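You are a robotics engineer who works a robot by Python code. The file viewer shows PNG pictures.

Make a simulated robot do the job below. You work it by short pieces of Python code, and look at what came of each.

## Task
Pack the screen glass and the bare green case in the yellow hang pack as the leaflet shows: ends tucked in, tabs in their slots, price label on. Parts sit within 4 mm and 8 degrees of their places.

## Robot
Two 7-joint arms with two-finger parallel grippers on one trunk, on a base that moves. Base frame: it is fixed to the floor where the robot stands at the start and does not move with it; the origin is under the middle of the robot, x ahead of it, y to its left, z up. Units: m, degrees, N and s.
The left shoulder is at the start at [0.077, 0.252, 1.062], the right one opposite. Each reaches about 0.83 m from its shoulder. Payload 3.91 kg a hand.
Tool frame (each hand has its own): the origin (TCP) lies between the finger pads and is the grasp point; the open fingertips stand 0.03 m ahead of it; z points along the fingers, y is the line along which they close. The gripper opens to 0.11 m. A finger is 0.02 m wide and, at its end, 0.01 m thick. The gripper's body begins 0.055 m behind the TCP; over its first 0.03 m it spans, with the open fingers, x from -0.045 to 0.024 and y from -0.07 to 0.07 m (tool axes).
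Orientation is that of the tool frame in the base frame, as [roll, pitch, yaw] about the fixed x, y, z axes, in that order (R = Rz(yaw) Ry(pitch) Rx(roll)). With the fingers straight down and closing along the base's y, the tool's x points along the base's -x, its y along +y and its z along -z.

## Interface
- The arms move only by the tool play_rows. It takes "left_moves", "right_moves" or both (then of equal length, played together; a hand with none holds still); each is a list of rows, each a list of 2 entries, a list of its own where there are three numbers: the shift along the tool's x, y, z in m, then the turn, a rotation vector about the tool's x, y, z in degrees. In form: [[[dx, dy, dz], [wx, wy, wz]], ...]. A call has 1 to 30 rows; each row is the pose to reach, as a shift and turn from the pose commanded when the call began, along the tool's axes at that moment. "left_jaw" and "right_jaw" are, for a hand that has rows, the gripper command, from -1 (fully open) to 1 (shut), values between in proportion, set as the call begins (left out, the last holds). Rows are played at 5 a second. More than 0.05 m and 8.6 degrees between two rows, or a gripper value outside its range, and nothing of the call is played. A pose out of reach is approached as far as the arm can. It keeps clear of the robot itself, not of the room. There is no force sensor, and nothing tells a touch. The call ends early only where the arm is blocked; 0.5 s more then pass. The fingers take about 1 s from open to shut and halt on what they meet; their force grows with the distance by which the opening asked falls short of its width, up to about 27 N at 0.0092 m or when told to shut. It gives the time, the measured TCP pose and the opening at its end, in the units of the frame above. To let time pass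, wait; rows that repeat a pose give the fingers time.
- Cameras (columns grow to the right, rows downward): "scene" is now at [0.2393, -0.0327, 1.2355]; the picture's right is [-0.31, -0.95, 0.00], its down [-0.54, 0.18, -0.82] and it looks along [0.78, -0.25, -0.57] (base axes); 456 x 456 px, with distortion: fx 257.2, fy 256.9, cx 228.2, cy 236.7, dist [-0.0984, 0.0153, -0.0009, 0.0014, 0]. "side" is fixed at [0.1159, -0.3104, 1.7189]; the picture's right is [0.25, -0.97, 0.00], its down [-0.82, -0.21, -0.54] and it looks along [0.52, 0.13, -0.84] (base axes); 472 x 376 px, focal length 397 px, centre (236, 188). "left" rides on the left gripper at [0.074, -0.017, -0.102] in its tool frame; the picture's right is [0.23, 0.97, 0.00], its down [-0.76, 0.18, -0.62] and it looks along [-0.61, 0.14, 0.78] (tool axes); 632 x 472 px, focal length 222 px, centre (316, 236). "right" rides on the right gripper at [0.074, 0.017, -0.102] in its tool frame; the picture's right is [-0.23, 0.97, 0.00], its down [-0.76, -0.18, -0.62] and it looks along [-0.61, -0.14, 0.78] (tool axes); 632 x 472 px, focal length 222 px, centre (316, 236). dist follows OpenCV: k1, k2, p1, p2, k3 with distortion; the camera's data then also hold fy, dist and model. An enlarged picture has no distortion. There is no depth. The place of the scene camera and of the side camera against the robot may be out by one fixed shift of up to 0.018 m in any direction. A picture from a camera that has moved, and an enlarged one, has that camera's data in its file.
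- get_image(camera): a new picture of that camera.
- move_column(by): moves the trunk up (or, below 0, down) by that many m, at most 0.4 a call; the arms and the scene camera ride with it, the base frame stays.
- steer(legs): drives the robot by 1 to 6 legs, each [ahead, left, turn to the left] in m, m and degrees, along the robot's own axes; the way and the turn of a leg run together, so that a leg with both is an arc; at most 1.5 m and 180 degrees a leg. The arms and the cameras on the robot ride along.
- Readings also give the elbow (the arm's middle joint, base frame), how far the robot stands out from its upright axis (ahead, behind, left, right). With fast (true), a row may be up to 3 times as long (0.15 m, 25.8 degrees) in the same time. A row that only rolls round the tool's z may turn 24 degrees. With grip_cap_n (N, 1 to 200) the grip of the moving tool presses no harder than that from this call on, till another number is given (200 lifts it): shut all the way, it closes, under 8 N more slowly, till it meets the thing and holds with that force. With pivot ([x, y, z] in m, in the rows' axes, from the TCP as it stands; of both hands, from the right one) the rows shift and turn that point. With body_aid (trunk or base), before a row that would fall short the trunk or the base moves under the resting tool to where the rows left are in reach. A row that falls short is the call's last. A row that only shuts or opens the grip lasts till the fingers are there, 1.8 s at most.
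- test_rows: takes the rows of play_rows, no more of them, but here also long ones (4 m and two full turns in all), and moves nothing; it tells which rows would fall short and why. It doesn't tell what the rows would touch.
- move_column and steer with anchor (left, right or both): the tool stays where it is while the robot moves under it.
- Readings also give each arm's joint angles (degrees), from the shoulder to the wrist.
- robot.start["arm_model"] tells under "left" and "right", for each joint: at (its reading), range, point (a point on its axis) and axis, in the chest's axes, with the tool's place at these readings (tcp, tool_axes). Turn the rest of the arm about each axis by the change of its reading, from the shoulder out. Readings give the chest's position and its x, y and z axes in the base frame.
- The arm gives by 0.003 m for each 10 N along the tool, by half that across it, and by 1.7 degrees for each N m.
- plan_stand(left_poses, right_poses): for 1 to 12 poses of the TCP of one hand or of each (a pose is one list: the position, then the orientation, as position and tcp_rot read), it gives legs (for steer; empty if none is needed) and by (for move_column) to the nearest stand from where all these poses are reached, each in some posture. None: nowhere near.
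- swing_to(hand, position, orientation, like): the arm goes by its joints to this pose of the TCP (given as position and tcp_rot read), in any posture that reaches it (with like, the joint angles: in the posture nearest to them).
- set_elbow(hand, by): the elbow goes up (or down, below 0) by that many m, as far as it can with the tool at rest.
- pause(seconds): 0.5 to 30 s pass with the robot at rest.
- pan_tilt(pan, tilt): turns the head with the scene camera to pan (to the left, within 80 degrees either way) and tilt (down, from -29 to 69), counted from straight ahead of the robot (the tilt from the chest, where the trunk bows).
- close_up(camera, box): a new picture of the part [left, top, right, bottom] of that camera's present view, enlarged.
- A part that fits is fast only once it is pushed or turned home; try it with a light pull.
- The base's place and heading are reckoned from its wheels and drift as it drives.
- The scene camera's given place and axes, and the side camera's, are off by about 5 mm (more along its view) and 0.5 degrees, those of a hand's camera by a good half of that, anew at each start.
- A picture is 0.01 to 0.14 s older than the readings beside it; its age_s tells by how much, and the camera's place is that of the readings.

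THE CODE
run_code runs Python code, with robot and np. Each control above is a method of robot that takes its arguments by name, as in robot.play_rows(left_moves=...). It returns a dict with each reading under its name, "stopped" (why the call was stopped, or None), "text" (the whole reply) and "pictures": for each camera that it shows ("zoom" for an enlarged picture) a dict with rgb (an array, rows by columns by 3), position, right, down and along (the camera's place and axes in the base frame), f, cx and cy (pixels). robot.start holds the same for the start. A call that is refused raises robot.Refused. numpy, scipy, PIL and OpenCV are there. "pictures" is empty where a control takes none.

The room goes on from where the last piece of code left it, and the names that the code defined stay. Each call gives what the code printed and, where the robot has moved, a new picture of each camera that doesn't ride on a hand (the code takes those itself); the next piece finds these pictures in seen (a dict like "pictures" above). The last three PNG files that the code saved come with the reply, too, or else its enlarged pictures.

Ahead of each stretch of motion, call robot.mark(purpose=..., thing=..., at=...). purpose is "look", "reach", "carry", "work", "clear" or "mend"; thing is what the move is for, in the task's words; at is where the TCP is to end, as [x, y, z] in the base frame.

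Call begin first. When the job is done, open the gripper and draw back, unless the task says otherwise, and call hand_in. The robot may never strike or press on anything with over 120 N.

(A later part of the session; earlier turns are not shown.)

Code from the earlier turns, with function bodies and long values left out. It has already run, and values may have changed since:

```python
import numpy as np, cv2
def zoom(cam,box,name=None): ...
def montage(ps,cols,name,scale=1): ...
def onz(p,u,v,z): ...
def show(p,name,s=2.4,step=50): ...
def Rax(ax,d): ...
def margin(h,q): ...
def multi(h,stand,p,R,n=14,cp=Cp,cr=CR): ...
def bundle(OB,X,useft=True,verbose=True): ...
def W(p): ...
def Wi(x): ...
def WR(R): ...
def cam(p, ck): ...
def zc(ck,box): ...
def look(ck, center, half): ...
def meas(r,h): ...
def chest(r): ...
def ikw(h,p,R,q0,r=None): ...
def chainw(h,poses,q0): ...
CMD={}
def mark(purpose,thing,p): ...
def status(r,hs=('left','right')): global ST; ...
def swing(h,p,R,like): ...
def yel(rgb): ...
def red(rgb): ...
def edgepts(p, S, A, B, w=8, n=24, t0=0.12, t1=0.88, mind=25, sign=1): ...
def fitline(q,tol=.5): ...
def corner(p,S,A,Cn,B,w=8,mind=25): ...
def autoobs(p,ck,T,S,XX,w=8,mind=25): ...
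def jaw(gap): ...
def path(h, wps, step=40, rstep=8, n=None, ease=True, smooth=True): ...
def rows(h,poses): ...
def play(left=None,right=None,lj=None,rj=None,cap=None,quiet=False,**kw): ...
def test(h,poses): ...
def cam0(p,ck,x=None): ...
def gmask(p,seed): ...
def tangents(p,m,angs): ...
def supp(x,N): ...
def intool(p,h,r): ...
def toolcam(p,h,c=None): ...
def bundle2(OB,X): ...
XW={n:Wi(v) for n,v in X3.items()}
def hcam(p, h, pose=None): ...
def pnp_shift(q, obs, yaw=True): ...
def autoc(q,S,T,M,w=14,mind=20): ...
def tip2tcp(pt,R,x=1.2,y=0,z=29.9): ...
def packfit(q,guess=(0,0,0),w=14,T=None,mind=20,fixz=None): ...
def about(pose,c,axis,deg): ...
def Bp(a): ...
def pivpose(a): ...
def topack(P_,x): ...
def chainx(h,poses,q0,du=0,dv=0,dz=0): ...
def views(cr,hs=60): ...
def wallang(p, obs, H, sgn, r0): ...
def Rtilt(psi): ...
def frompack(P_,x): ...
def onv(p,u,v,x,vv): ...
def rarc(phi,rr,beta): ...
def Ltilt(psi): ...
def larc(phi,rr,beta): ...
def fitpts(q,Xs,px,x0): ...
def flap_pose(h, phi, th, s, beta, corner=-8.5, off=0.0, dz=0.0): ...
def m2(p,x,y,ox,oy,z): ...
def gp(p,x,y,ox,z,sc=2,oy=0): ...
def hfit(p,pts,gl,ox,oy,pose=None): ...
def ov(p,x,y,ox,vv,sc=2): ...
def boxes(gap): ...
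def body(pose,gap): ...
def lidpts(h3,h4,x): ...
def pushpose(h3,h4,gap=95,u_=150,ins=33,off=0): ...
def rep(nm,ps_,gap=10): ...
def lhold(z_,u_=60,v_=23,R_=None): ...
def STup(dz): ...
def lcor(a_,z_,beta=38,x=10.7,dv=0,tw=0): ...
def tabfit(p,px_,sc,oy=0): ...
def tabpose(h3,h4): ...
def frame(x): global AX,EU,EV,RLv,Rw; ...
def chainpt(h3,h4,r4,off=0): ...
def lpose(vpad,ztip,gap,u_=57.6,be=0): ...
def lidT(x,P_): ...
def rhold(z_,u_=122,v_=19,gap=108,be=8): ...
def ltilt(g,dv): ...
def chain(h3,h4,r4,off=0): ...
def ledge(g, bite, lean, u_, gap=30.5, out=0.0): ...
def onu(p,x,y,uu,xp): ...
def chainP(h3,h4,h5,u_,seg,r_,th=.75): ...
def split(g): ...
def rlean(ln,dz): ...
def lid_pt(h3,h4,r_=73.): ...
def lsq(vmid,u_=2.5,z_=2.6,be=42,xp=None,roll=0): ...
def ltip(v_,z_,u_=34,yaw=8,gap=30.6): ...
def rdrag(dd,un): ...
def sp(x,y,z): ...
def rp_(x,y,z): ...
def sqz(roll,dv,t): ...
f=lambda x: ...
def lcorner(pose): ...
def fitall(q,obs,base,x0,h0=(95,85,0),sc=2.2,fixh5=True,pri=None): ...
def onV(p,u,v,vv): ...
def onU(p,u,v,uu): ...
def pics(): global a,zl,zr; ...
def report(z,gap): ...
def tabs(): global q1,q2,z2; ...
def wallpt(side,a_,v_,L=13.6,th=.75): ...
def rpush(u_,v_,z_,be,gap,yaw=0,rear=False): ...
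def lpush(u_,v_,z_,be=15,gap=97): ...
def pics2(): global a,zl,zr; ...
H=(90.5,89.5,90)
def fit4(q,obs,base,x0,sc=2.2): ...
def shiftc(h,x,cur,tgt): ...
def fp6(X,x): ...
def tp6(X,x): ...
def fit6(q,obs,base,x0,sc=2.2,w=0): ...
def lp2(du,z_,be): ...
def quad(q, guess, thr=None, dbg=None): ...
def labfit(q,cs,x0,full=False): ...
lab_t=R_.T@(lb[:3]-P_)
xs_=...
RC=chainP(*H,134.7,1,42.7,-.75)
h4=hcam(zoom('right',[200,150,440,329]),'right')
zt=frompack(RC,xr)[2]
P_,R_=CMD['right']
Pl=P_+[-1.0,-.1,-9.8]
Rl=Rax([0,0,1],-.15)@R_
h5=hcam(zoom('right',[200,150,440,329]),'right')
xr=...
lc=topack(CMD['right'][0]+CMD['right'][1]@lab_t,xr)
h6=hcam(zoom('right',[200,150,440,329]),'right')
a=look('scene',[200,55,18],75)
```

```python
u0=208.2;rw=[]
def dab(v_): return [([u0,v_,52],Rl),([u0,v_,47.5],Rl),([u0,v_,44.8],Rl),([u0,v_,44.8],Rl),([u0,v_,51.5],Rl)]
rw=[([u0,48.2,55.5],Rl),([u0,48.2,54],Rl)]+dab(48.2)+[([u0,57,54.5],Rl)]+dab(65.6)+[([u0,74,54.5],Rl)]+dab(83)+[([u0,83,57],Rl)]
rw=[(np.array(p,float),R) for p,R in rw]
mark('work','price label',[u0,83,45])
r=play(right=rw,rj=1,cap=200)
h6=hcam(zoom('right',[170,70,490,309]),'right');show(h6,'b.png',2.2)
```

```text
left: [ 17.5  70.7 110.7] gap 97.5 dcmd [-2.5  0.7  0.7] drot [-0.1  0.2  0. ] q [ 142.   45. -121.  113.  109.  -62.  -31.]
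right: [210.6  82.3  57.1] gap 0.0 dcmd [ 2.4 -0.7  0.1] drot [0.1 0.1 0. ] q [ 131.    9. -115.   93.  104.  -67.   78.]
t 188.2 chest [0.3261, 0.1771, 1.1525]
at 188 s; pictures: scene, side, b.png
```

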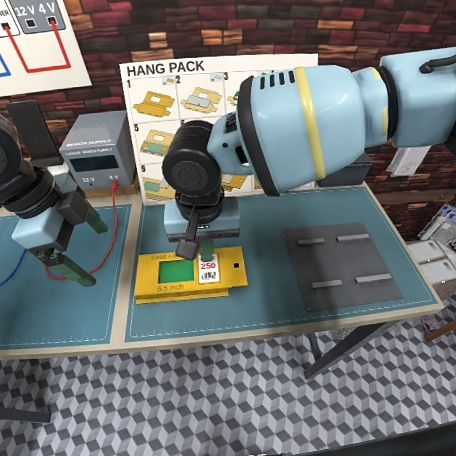

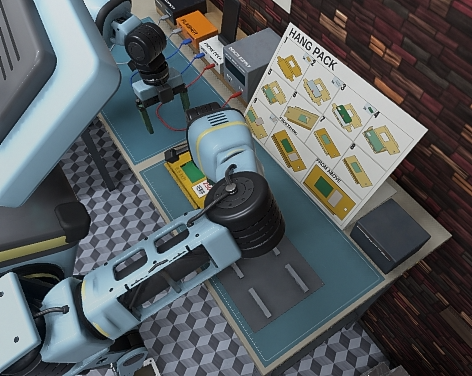

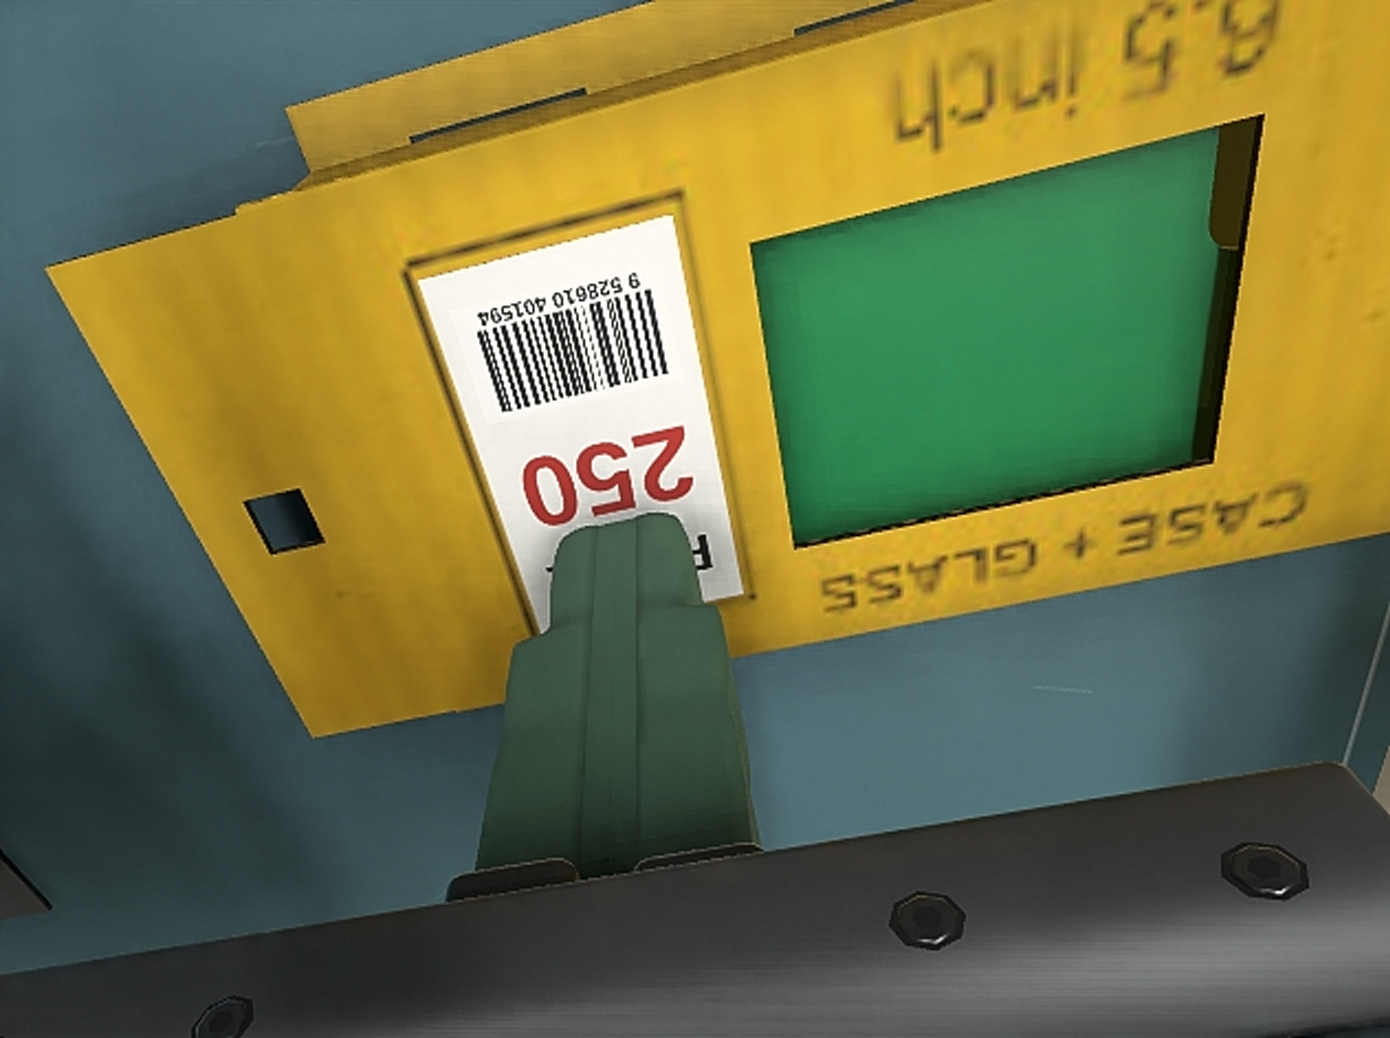

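```python
xr=fit4(h6,[((202.3,1,85.6),(45,269)),((202.3,1,.3),(314,738)),((153.95,1,74.4),(407,265)),((115.5,1,74.4),(681,191)),((107.4,1,66.3),(750,241)),((107.4,1,18.4),(794,549)),((41.7,1,18.4),(1214,463)),((41.7,1,66.3),(1265,114))],[(XW['base_FR'],(285,107))],xr)
for nm,px,z_ in (('lab FR',(418,282),18.9),('lab FL',(672,214),18.9),('lab RL',(745,595),18.9),('cut edge',(1217,130),13.3),('cut edge',(1210,222),13.3),('cut rear',(1238,249),13.3),('rect RL',(753,597),18.2)):
    print(nm,topack(onz(h6,px[0]/2.2,px[1]/2.2,z_+xr[2]),xr))
# leaflet: from-above panel
Hm,_=cv2.findHomography(np.float32([(279,377),(526,353),(525,538),(283,562),(877,248),(122,314)]),np.float32([(41.7,74.5),(107.4,74.5),(107.4,26.6),(41.7,26.6),(202.3,92.6),(0.3,93)]))
print(cv2.perspectiveTransform(np.float32([[(288,558),(287,508),(283,497),(557,327),(692,315),(686,546),(556,558)]]),Hm).round(1))
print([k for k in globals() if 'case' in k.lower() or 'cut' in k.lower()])
```

```text
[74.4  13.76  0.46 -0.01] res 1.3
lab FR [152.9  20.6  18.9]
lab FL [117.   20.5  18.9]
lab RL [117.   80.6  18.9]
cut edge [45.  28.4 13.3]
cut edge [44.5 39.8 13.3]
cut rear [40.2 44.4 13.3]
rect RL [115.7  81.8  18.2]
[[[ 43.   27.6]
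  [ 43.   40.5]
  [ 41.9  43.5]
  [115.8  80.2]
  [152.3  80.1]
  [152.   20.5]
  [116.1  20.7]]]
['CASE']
at 188 s; pictures: none, as the robot has not moved
```

```python
ps=path('right',[([222,80,95],Rl),([345,60,165],Rl)],step=42)
mark('clear','price label',ps[-1][0])
r=play(right=ps,rj=-1)
a=look('scene',[172,58,10],118);show(a,'a.png',2.7)
b=look('side',[172,58,10],110);show(b,'b.png',2.6)
zl=hcam(zoom('left',[250,190,410,310]),'left');zr=hcam(zoom('right',[380,100,632,288]),'right');montage([zl,zr],2,'c.png',1.4)
```

```text
left: [ 17.4  70.8 110.4] gap 97.5 dcmd [-2.6  0.8  0.4] drot [-0.1  0.2  0. ] q [ 142.   45. -121.  113.  109.  -62.  -31.]
right: [345.5  59.  165. ] gap 109.8 dcmd [ 0.5 -1.  -0. ] drot [ 0.1 -0.   0. ] q [ 143.   34. -112.  111.  109.  -78.   70.]
t 190.0 chest [0.3264, 0.1775, 1.156]
at 190 s; pictures: scene, side, a.png, b.png, c.png
```

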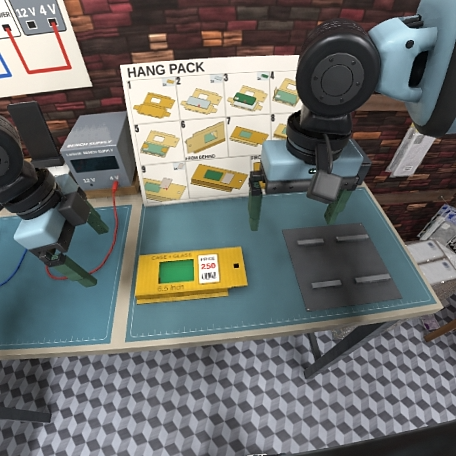

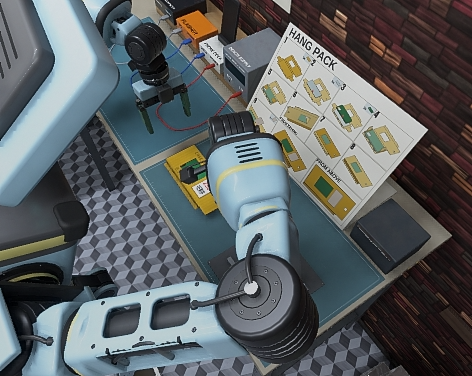

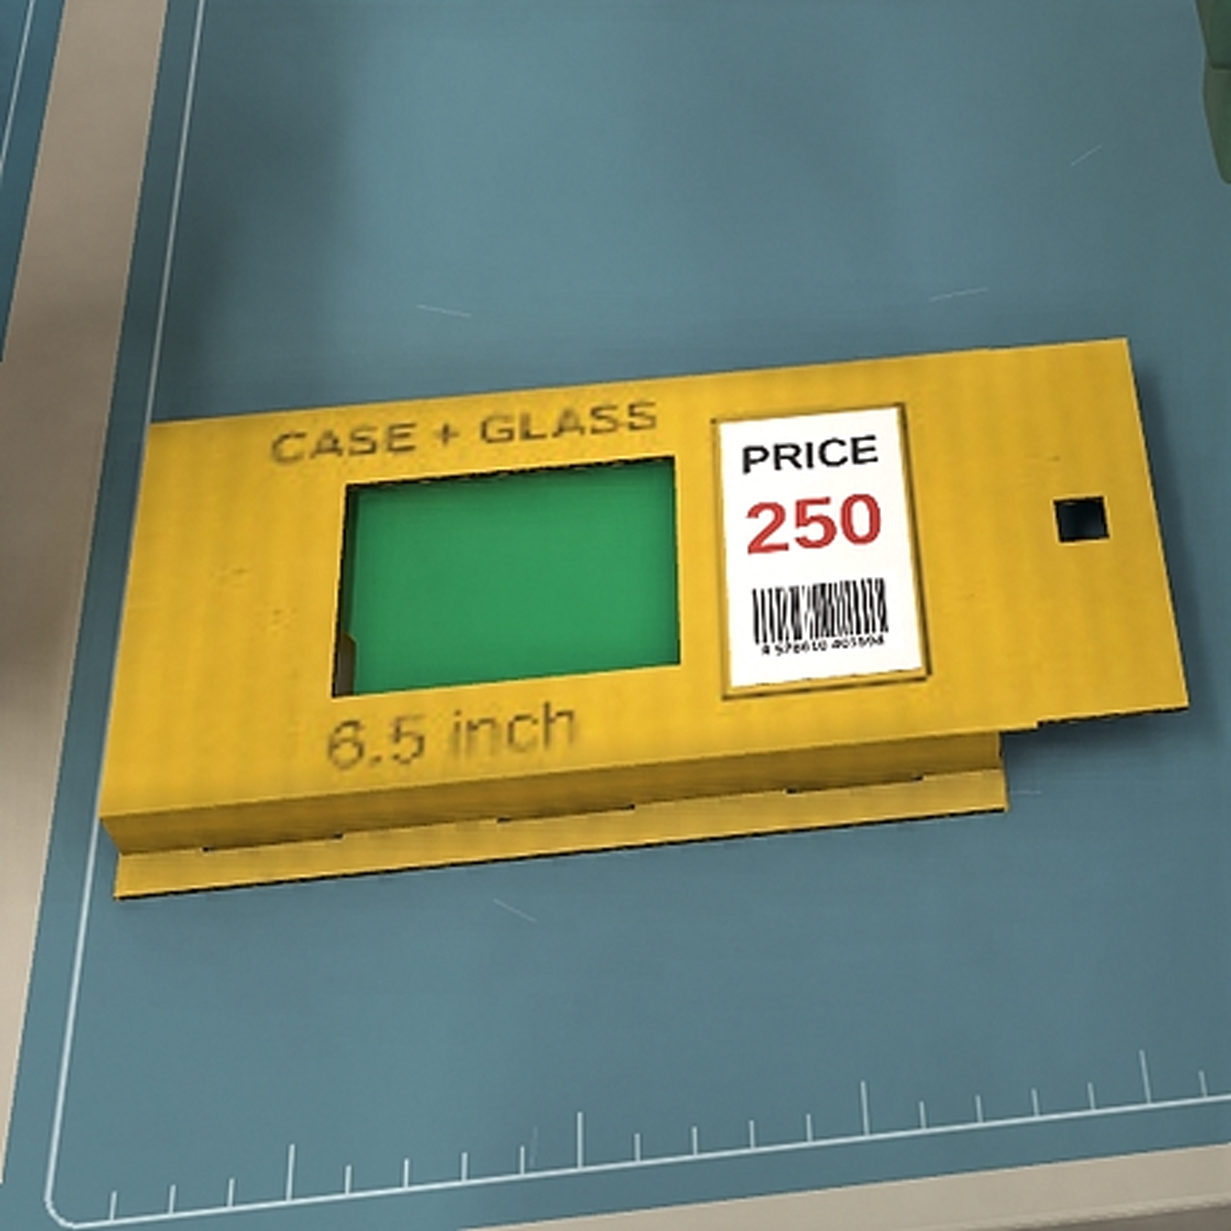

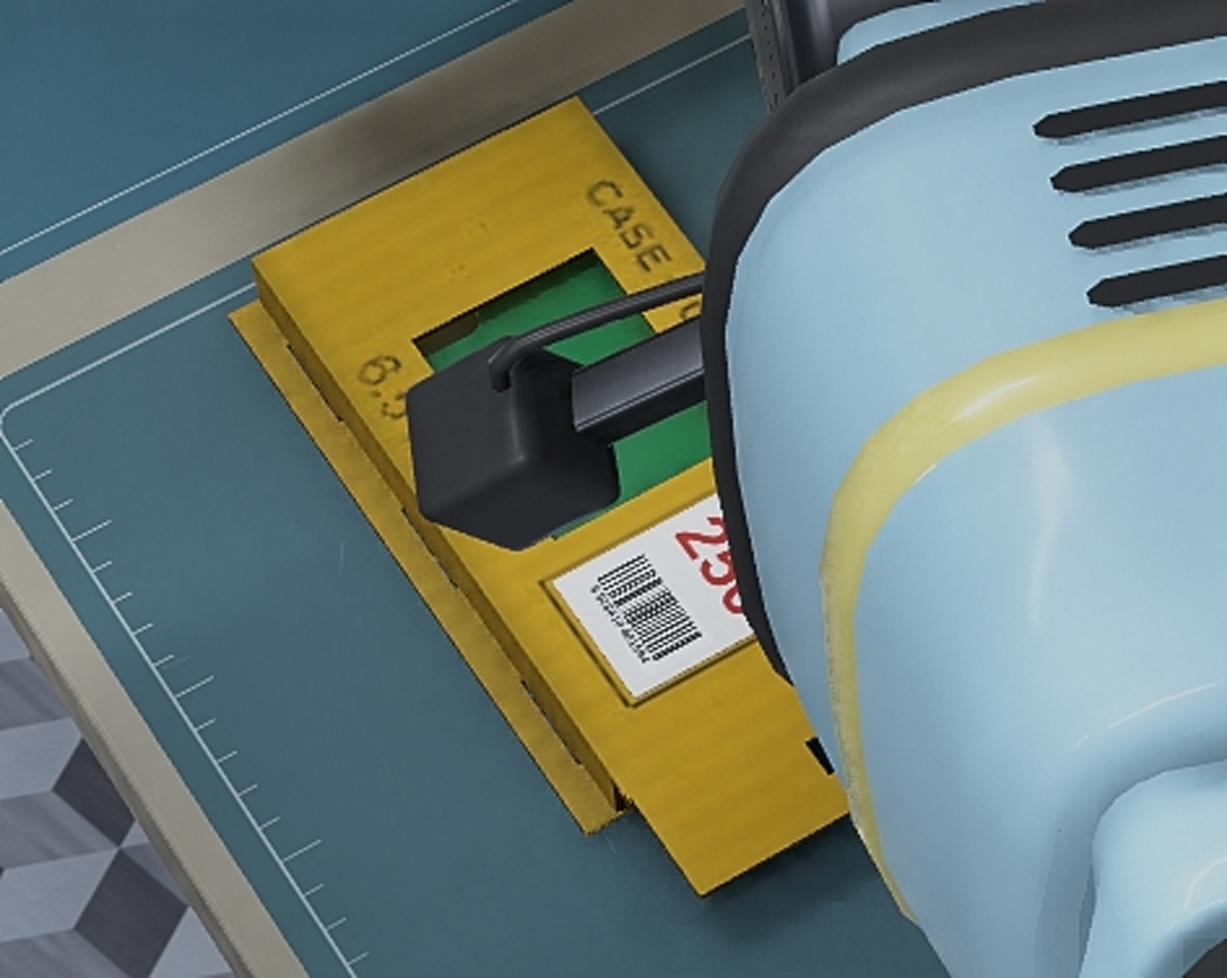

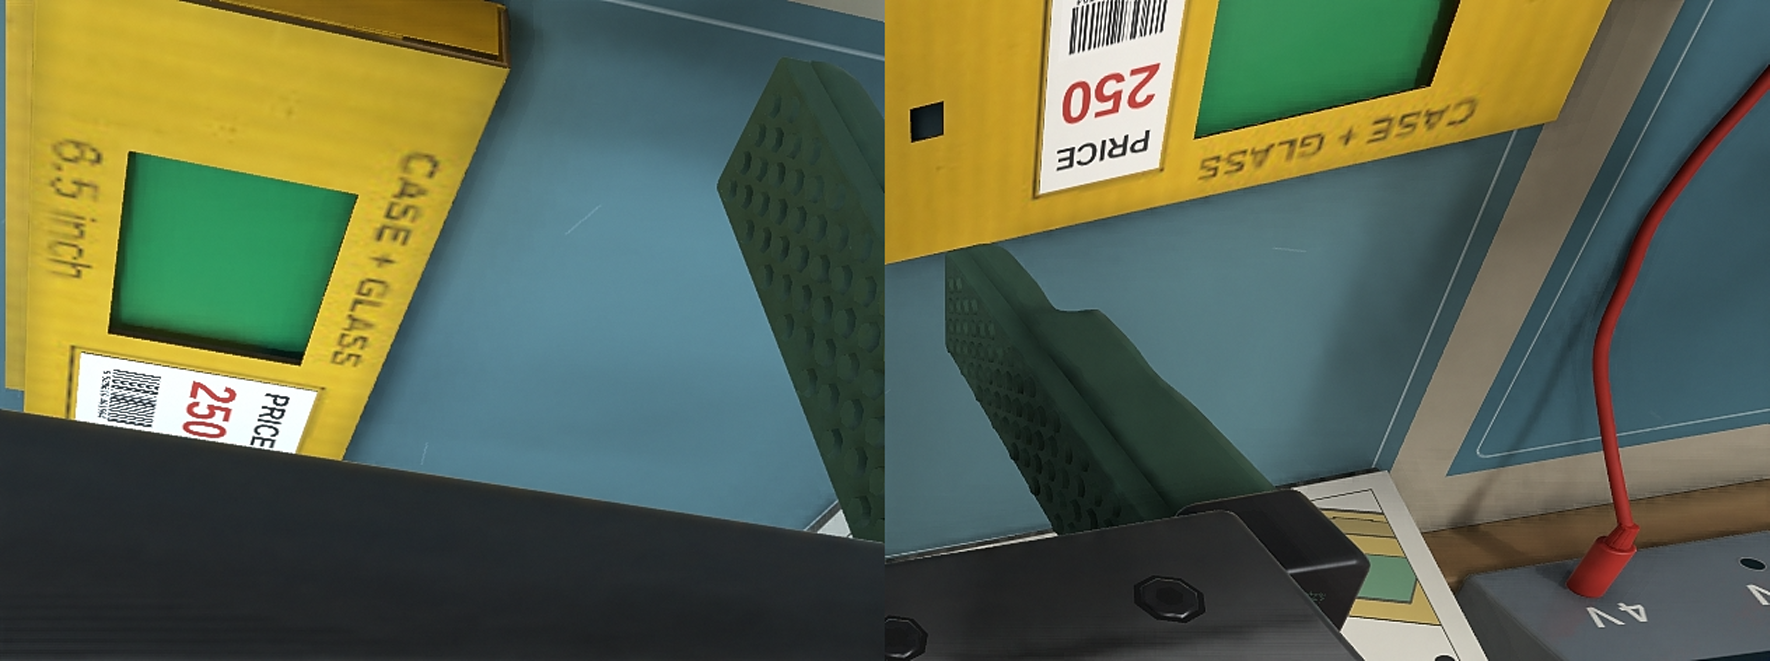

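```python
p0=robot.start['pictures']['side']['rgb'];p1=robot.get_image(camera='side')['pictures']['side']['rgb']
montage([p0,p1],2,'a.png',1.9)
zl=hcam(zoom('left',[240,150,370,247]),'left');show(zl,'b.png',2)
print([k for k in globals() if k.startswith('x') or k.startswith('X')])
```

```text
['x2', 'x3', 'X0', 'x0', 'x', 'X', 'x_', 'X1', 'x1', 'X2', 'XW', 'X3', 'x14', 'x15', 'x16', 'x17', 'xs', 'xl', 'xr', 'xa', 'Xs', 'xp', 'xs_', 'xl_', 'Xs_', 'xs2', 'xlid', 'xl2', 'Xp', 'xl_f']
at 190 s; pictures: a.png, b.png
```

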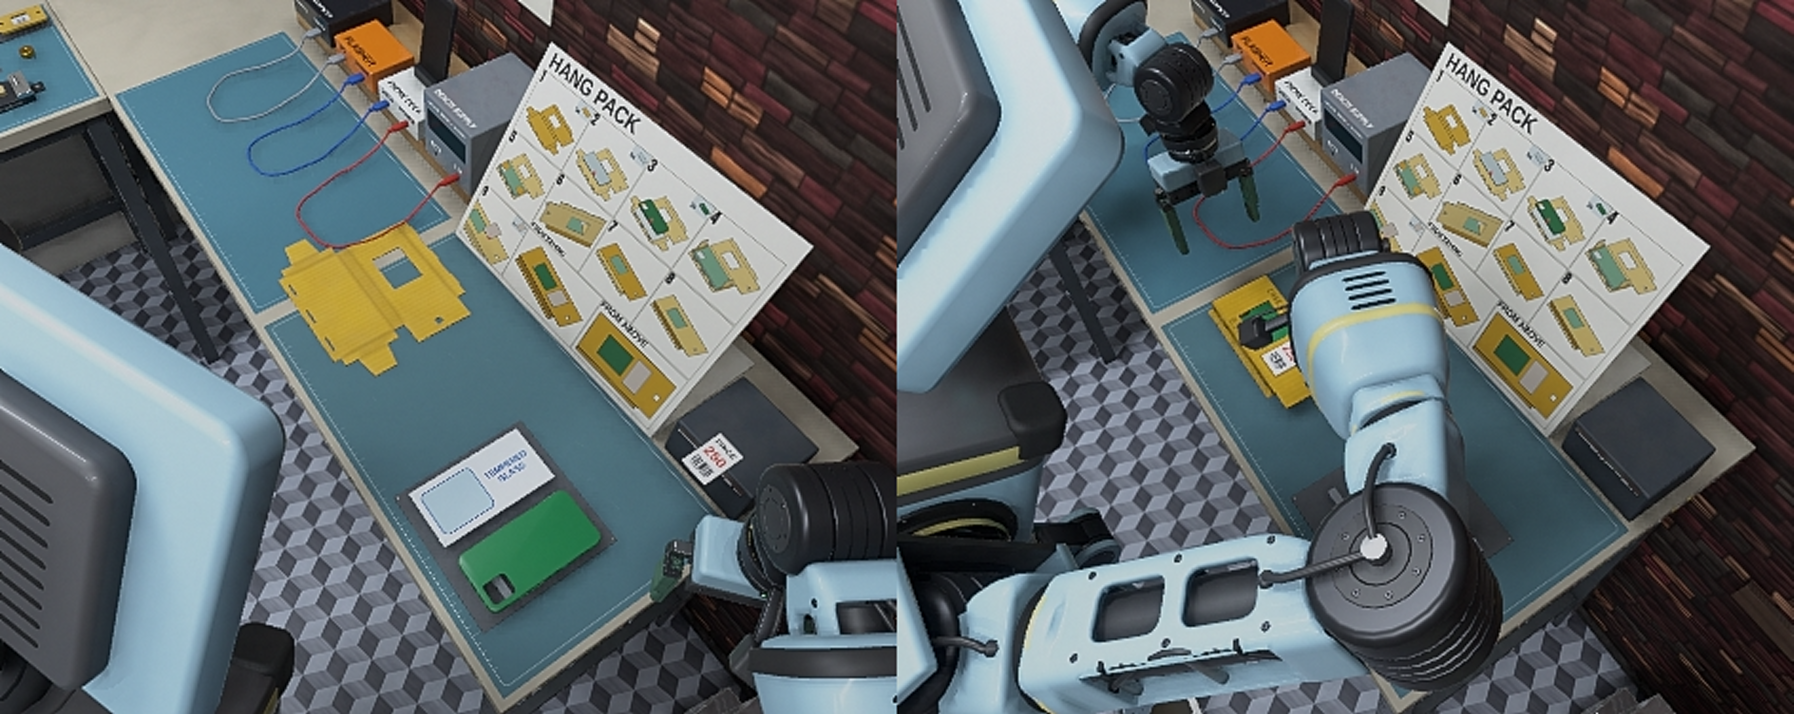

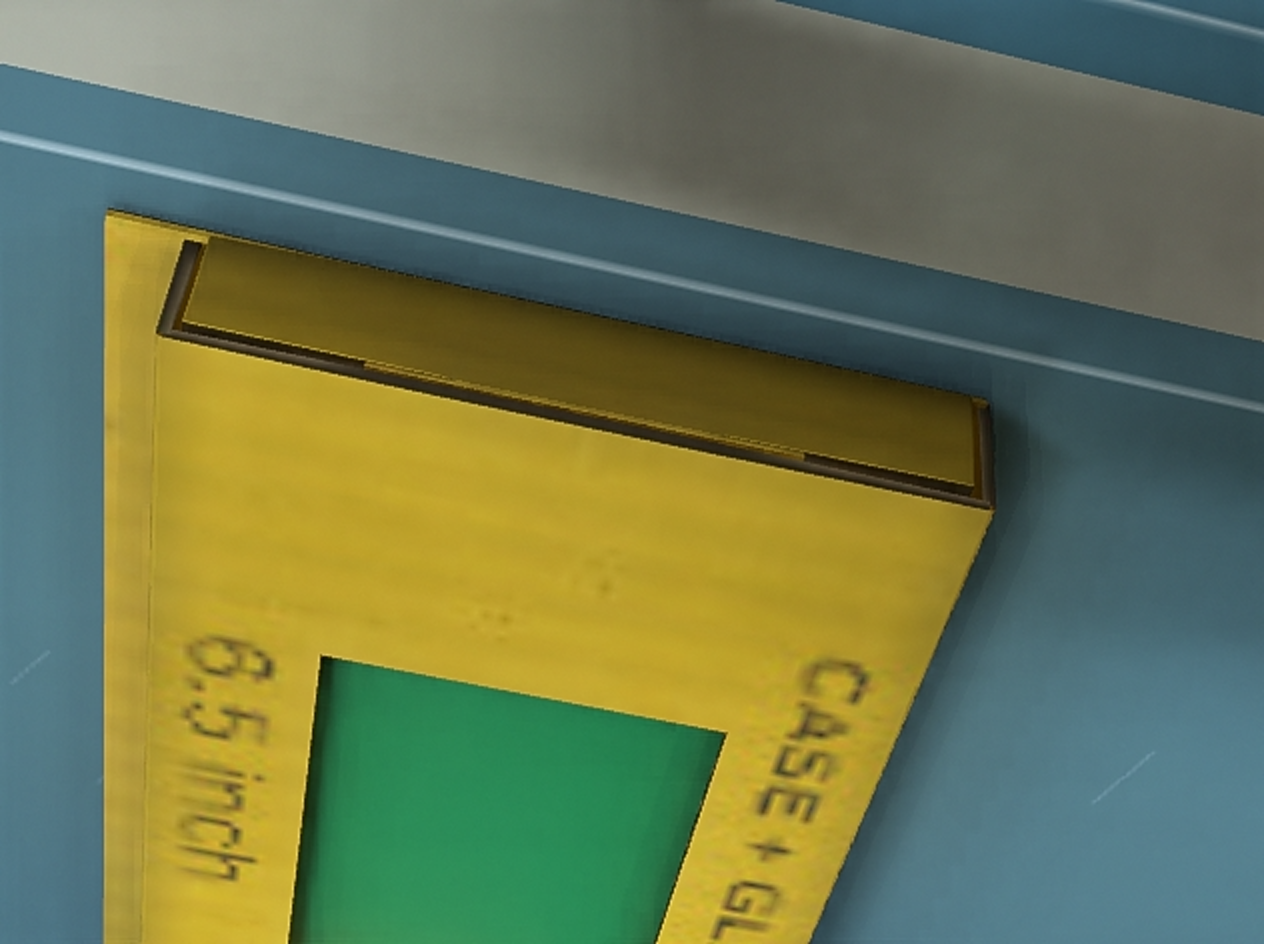

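Request:
hand_in()

```text
Handed in.
```

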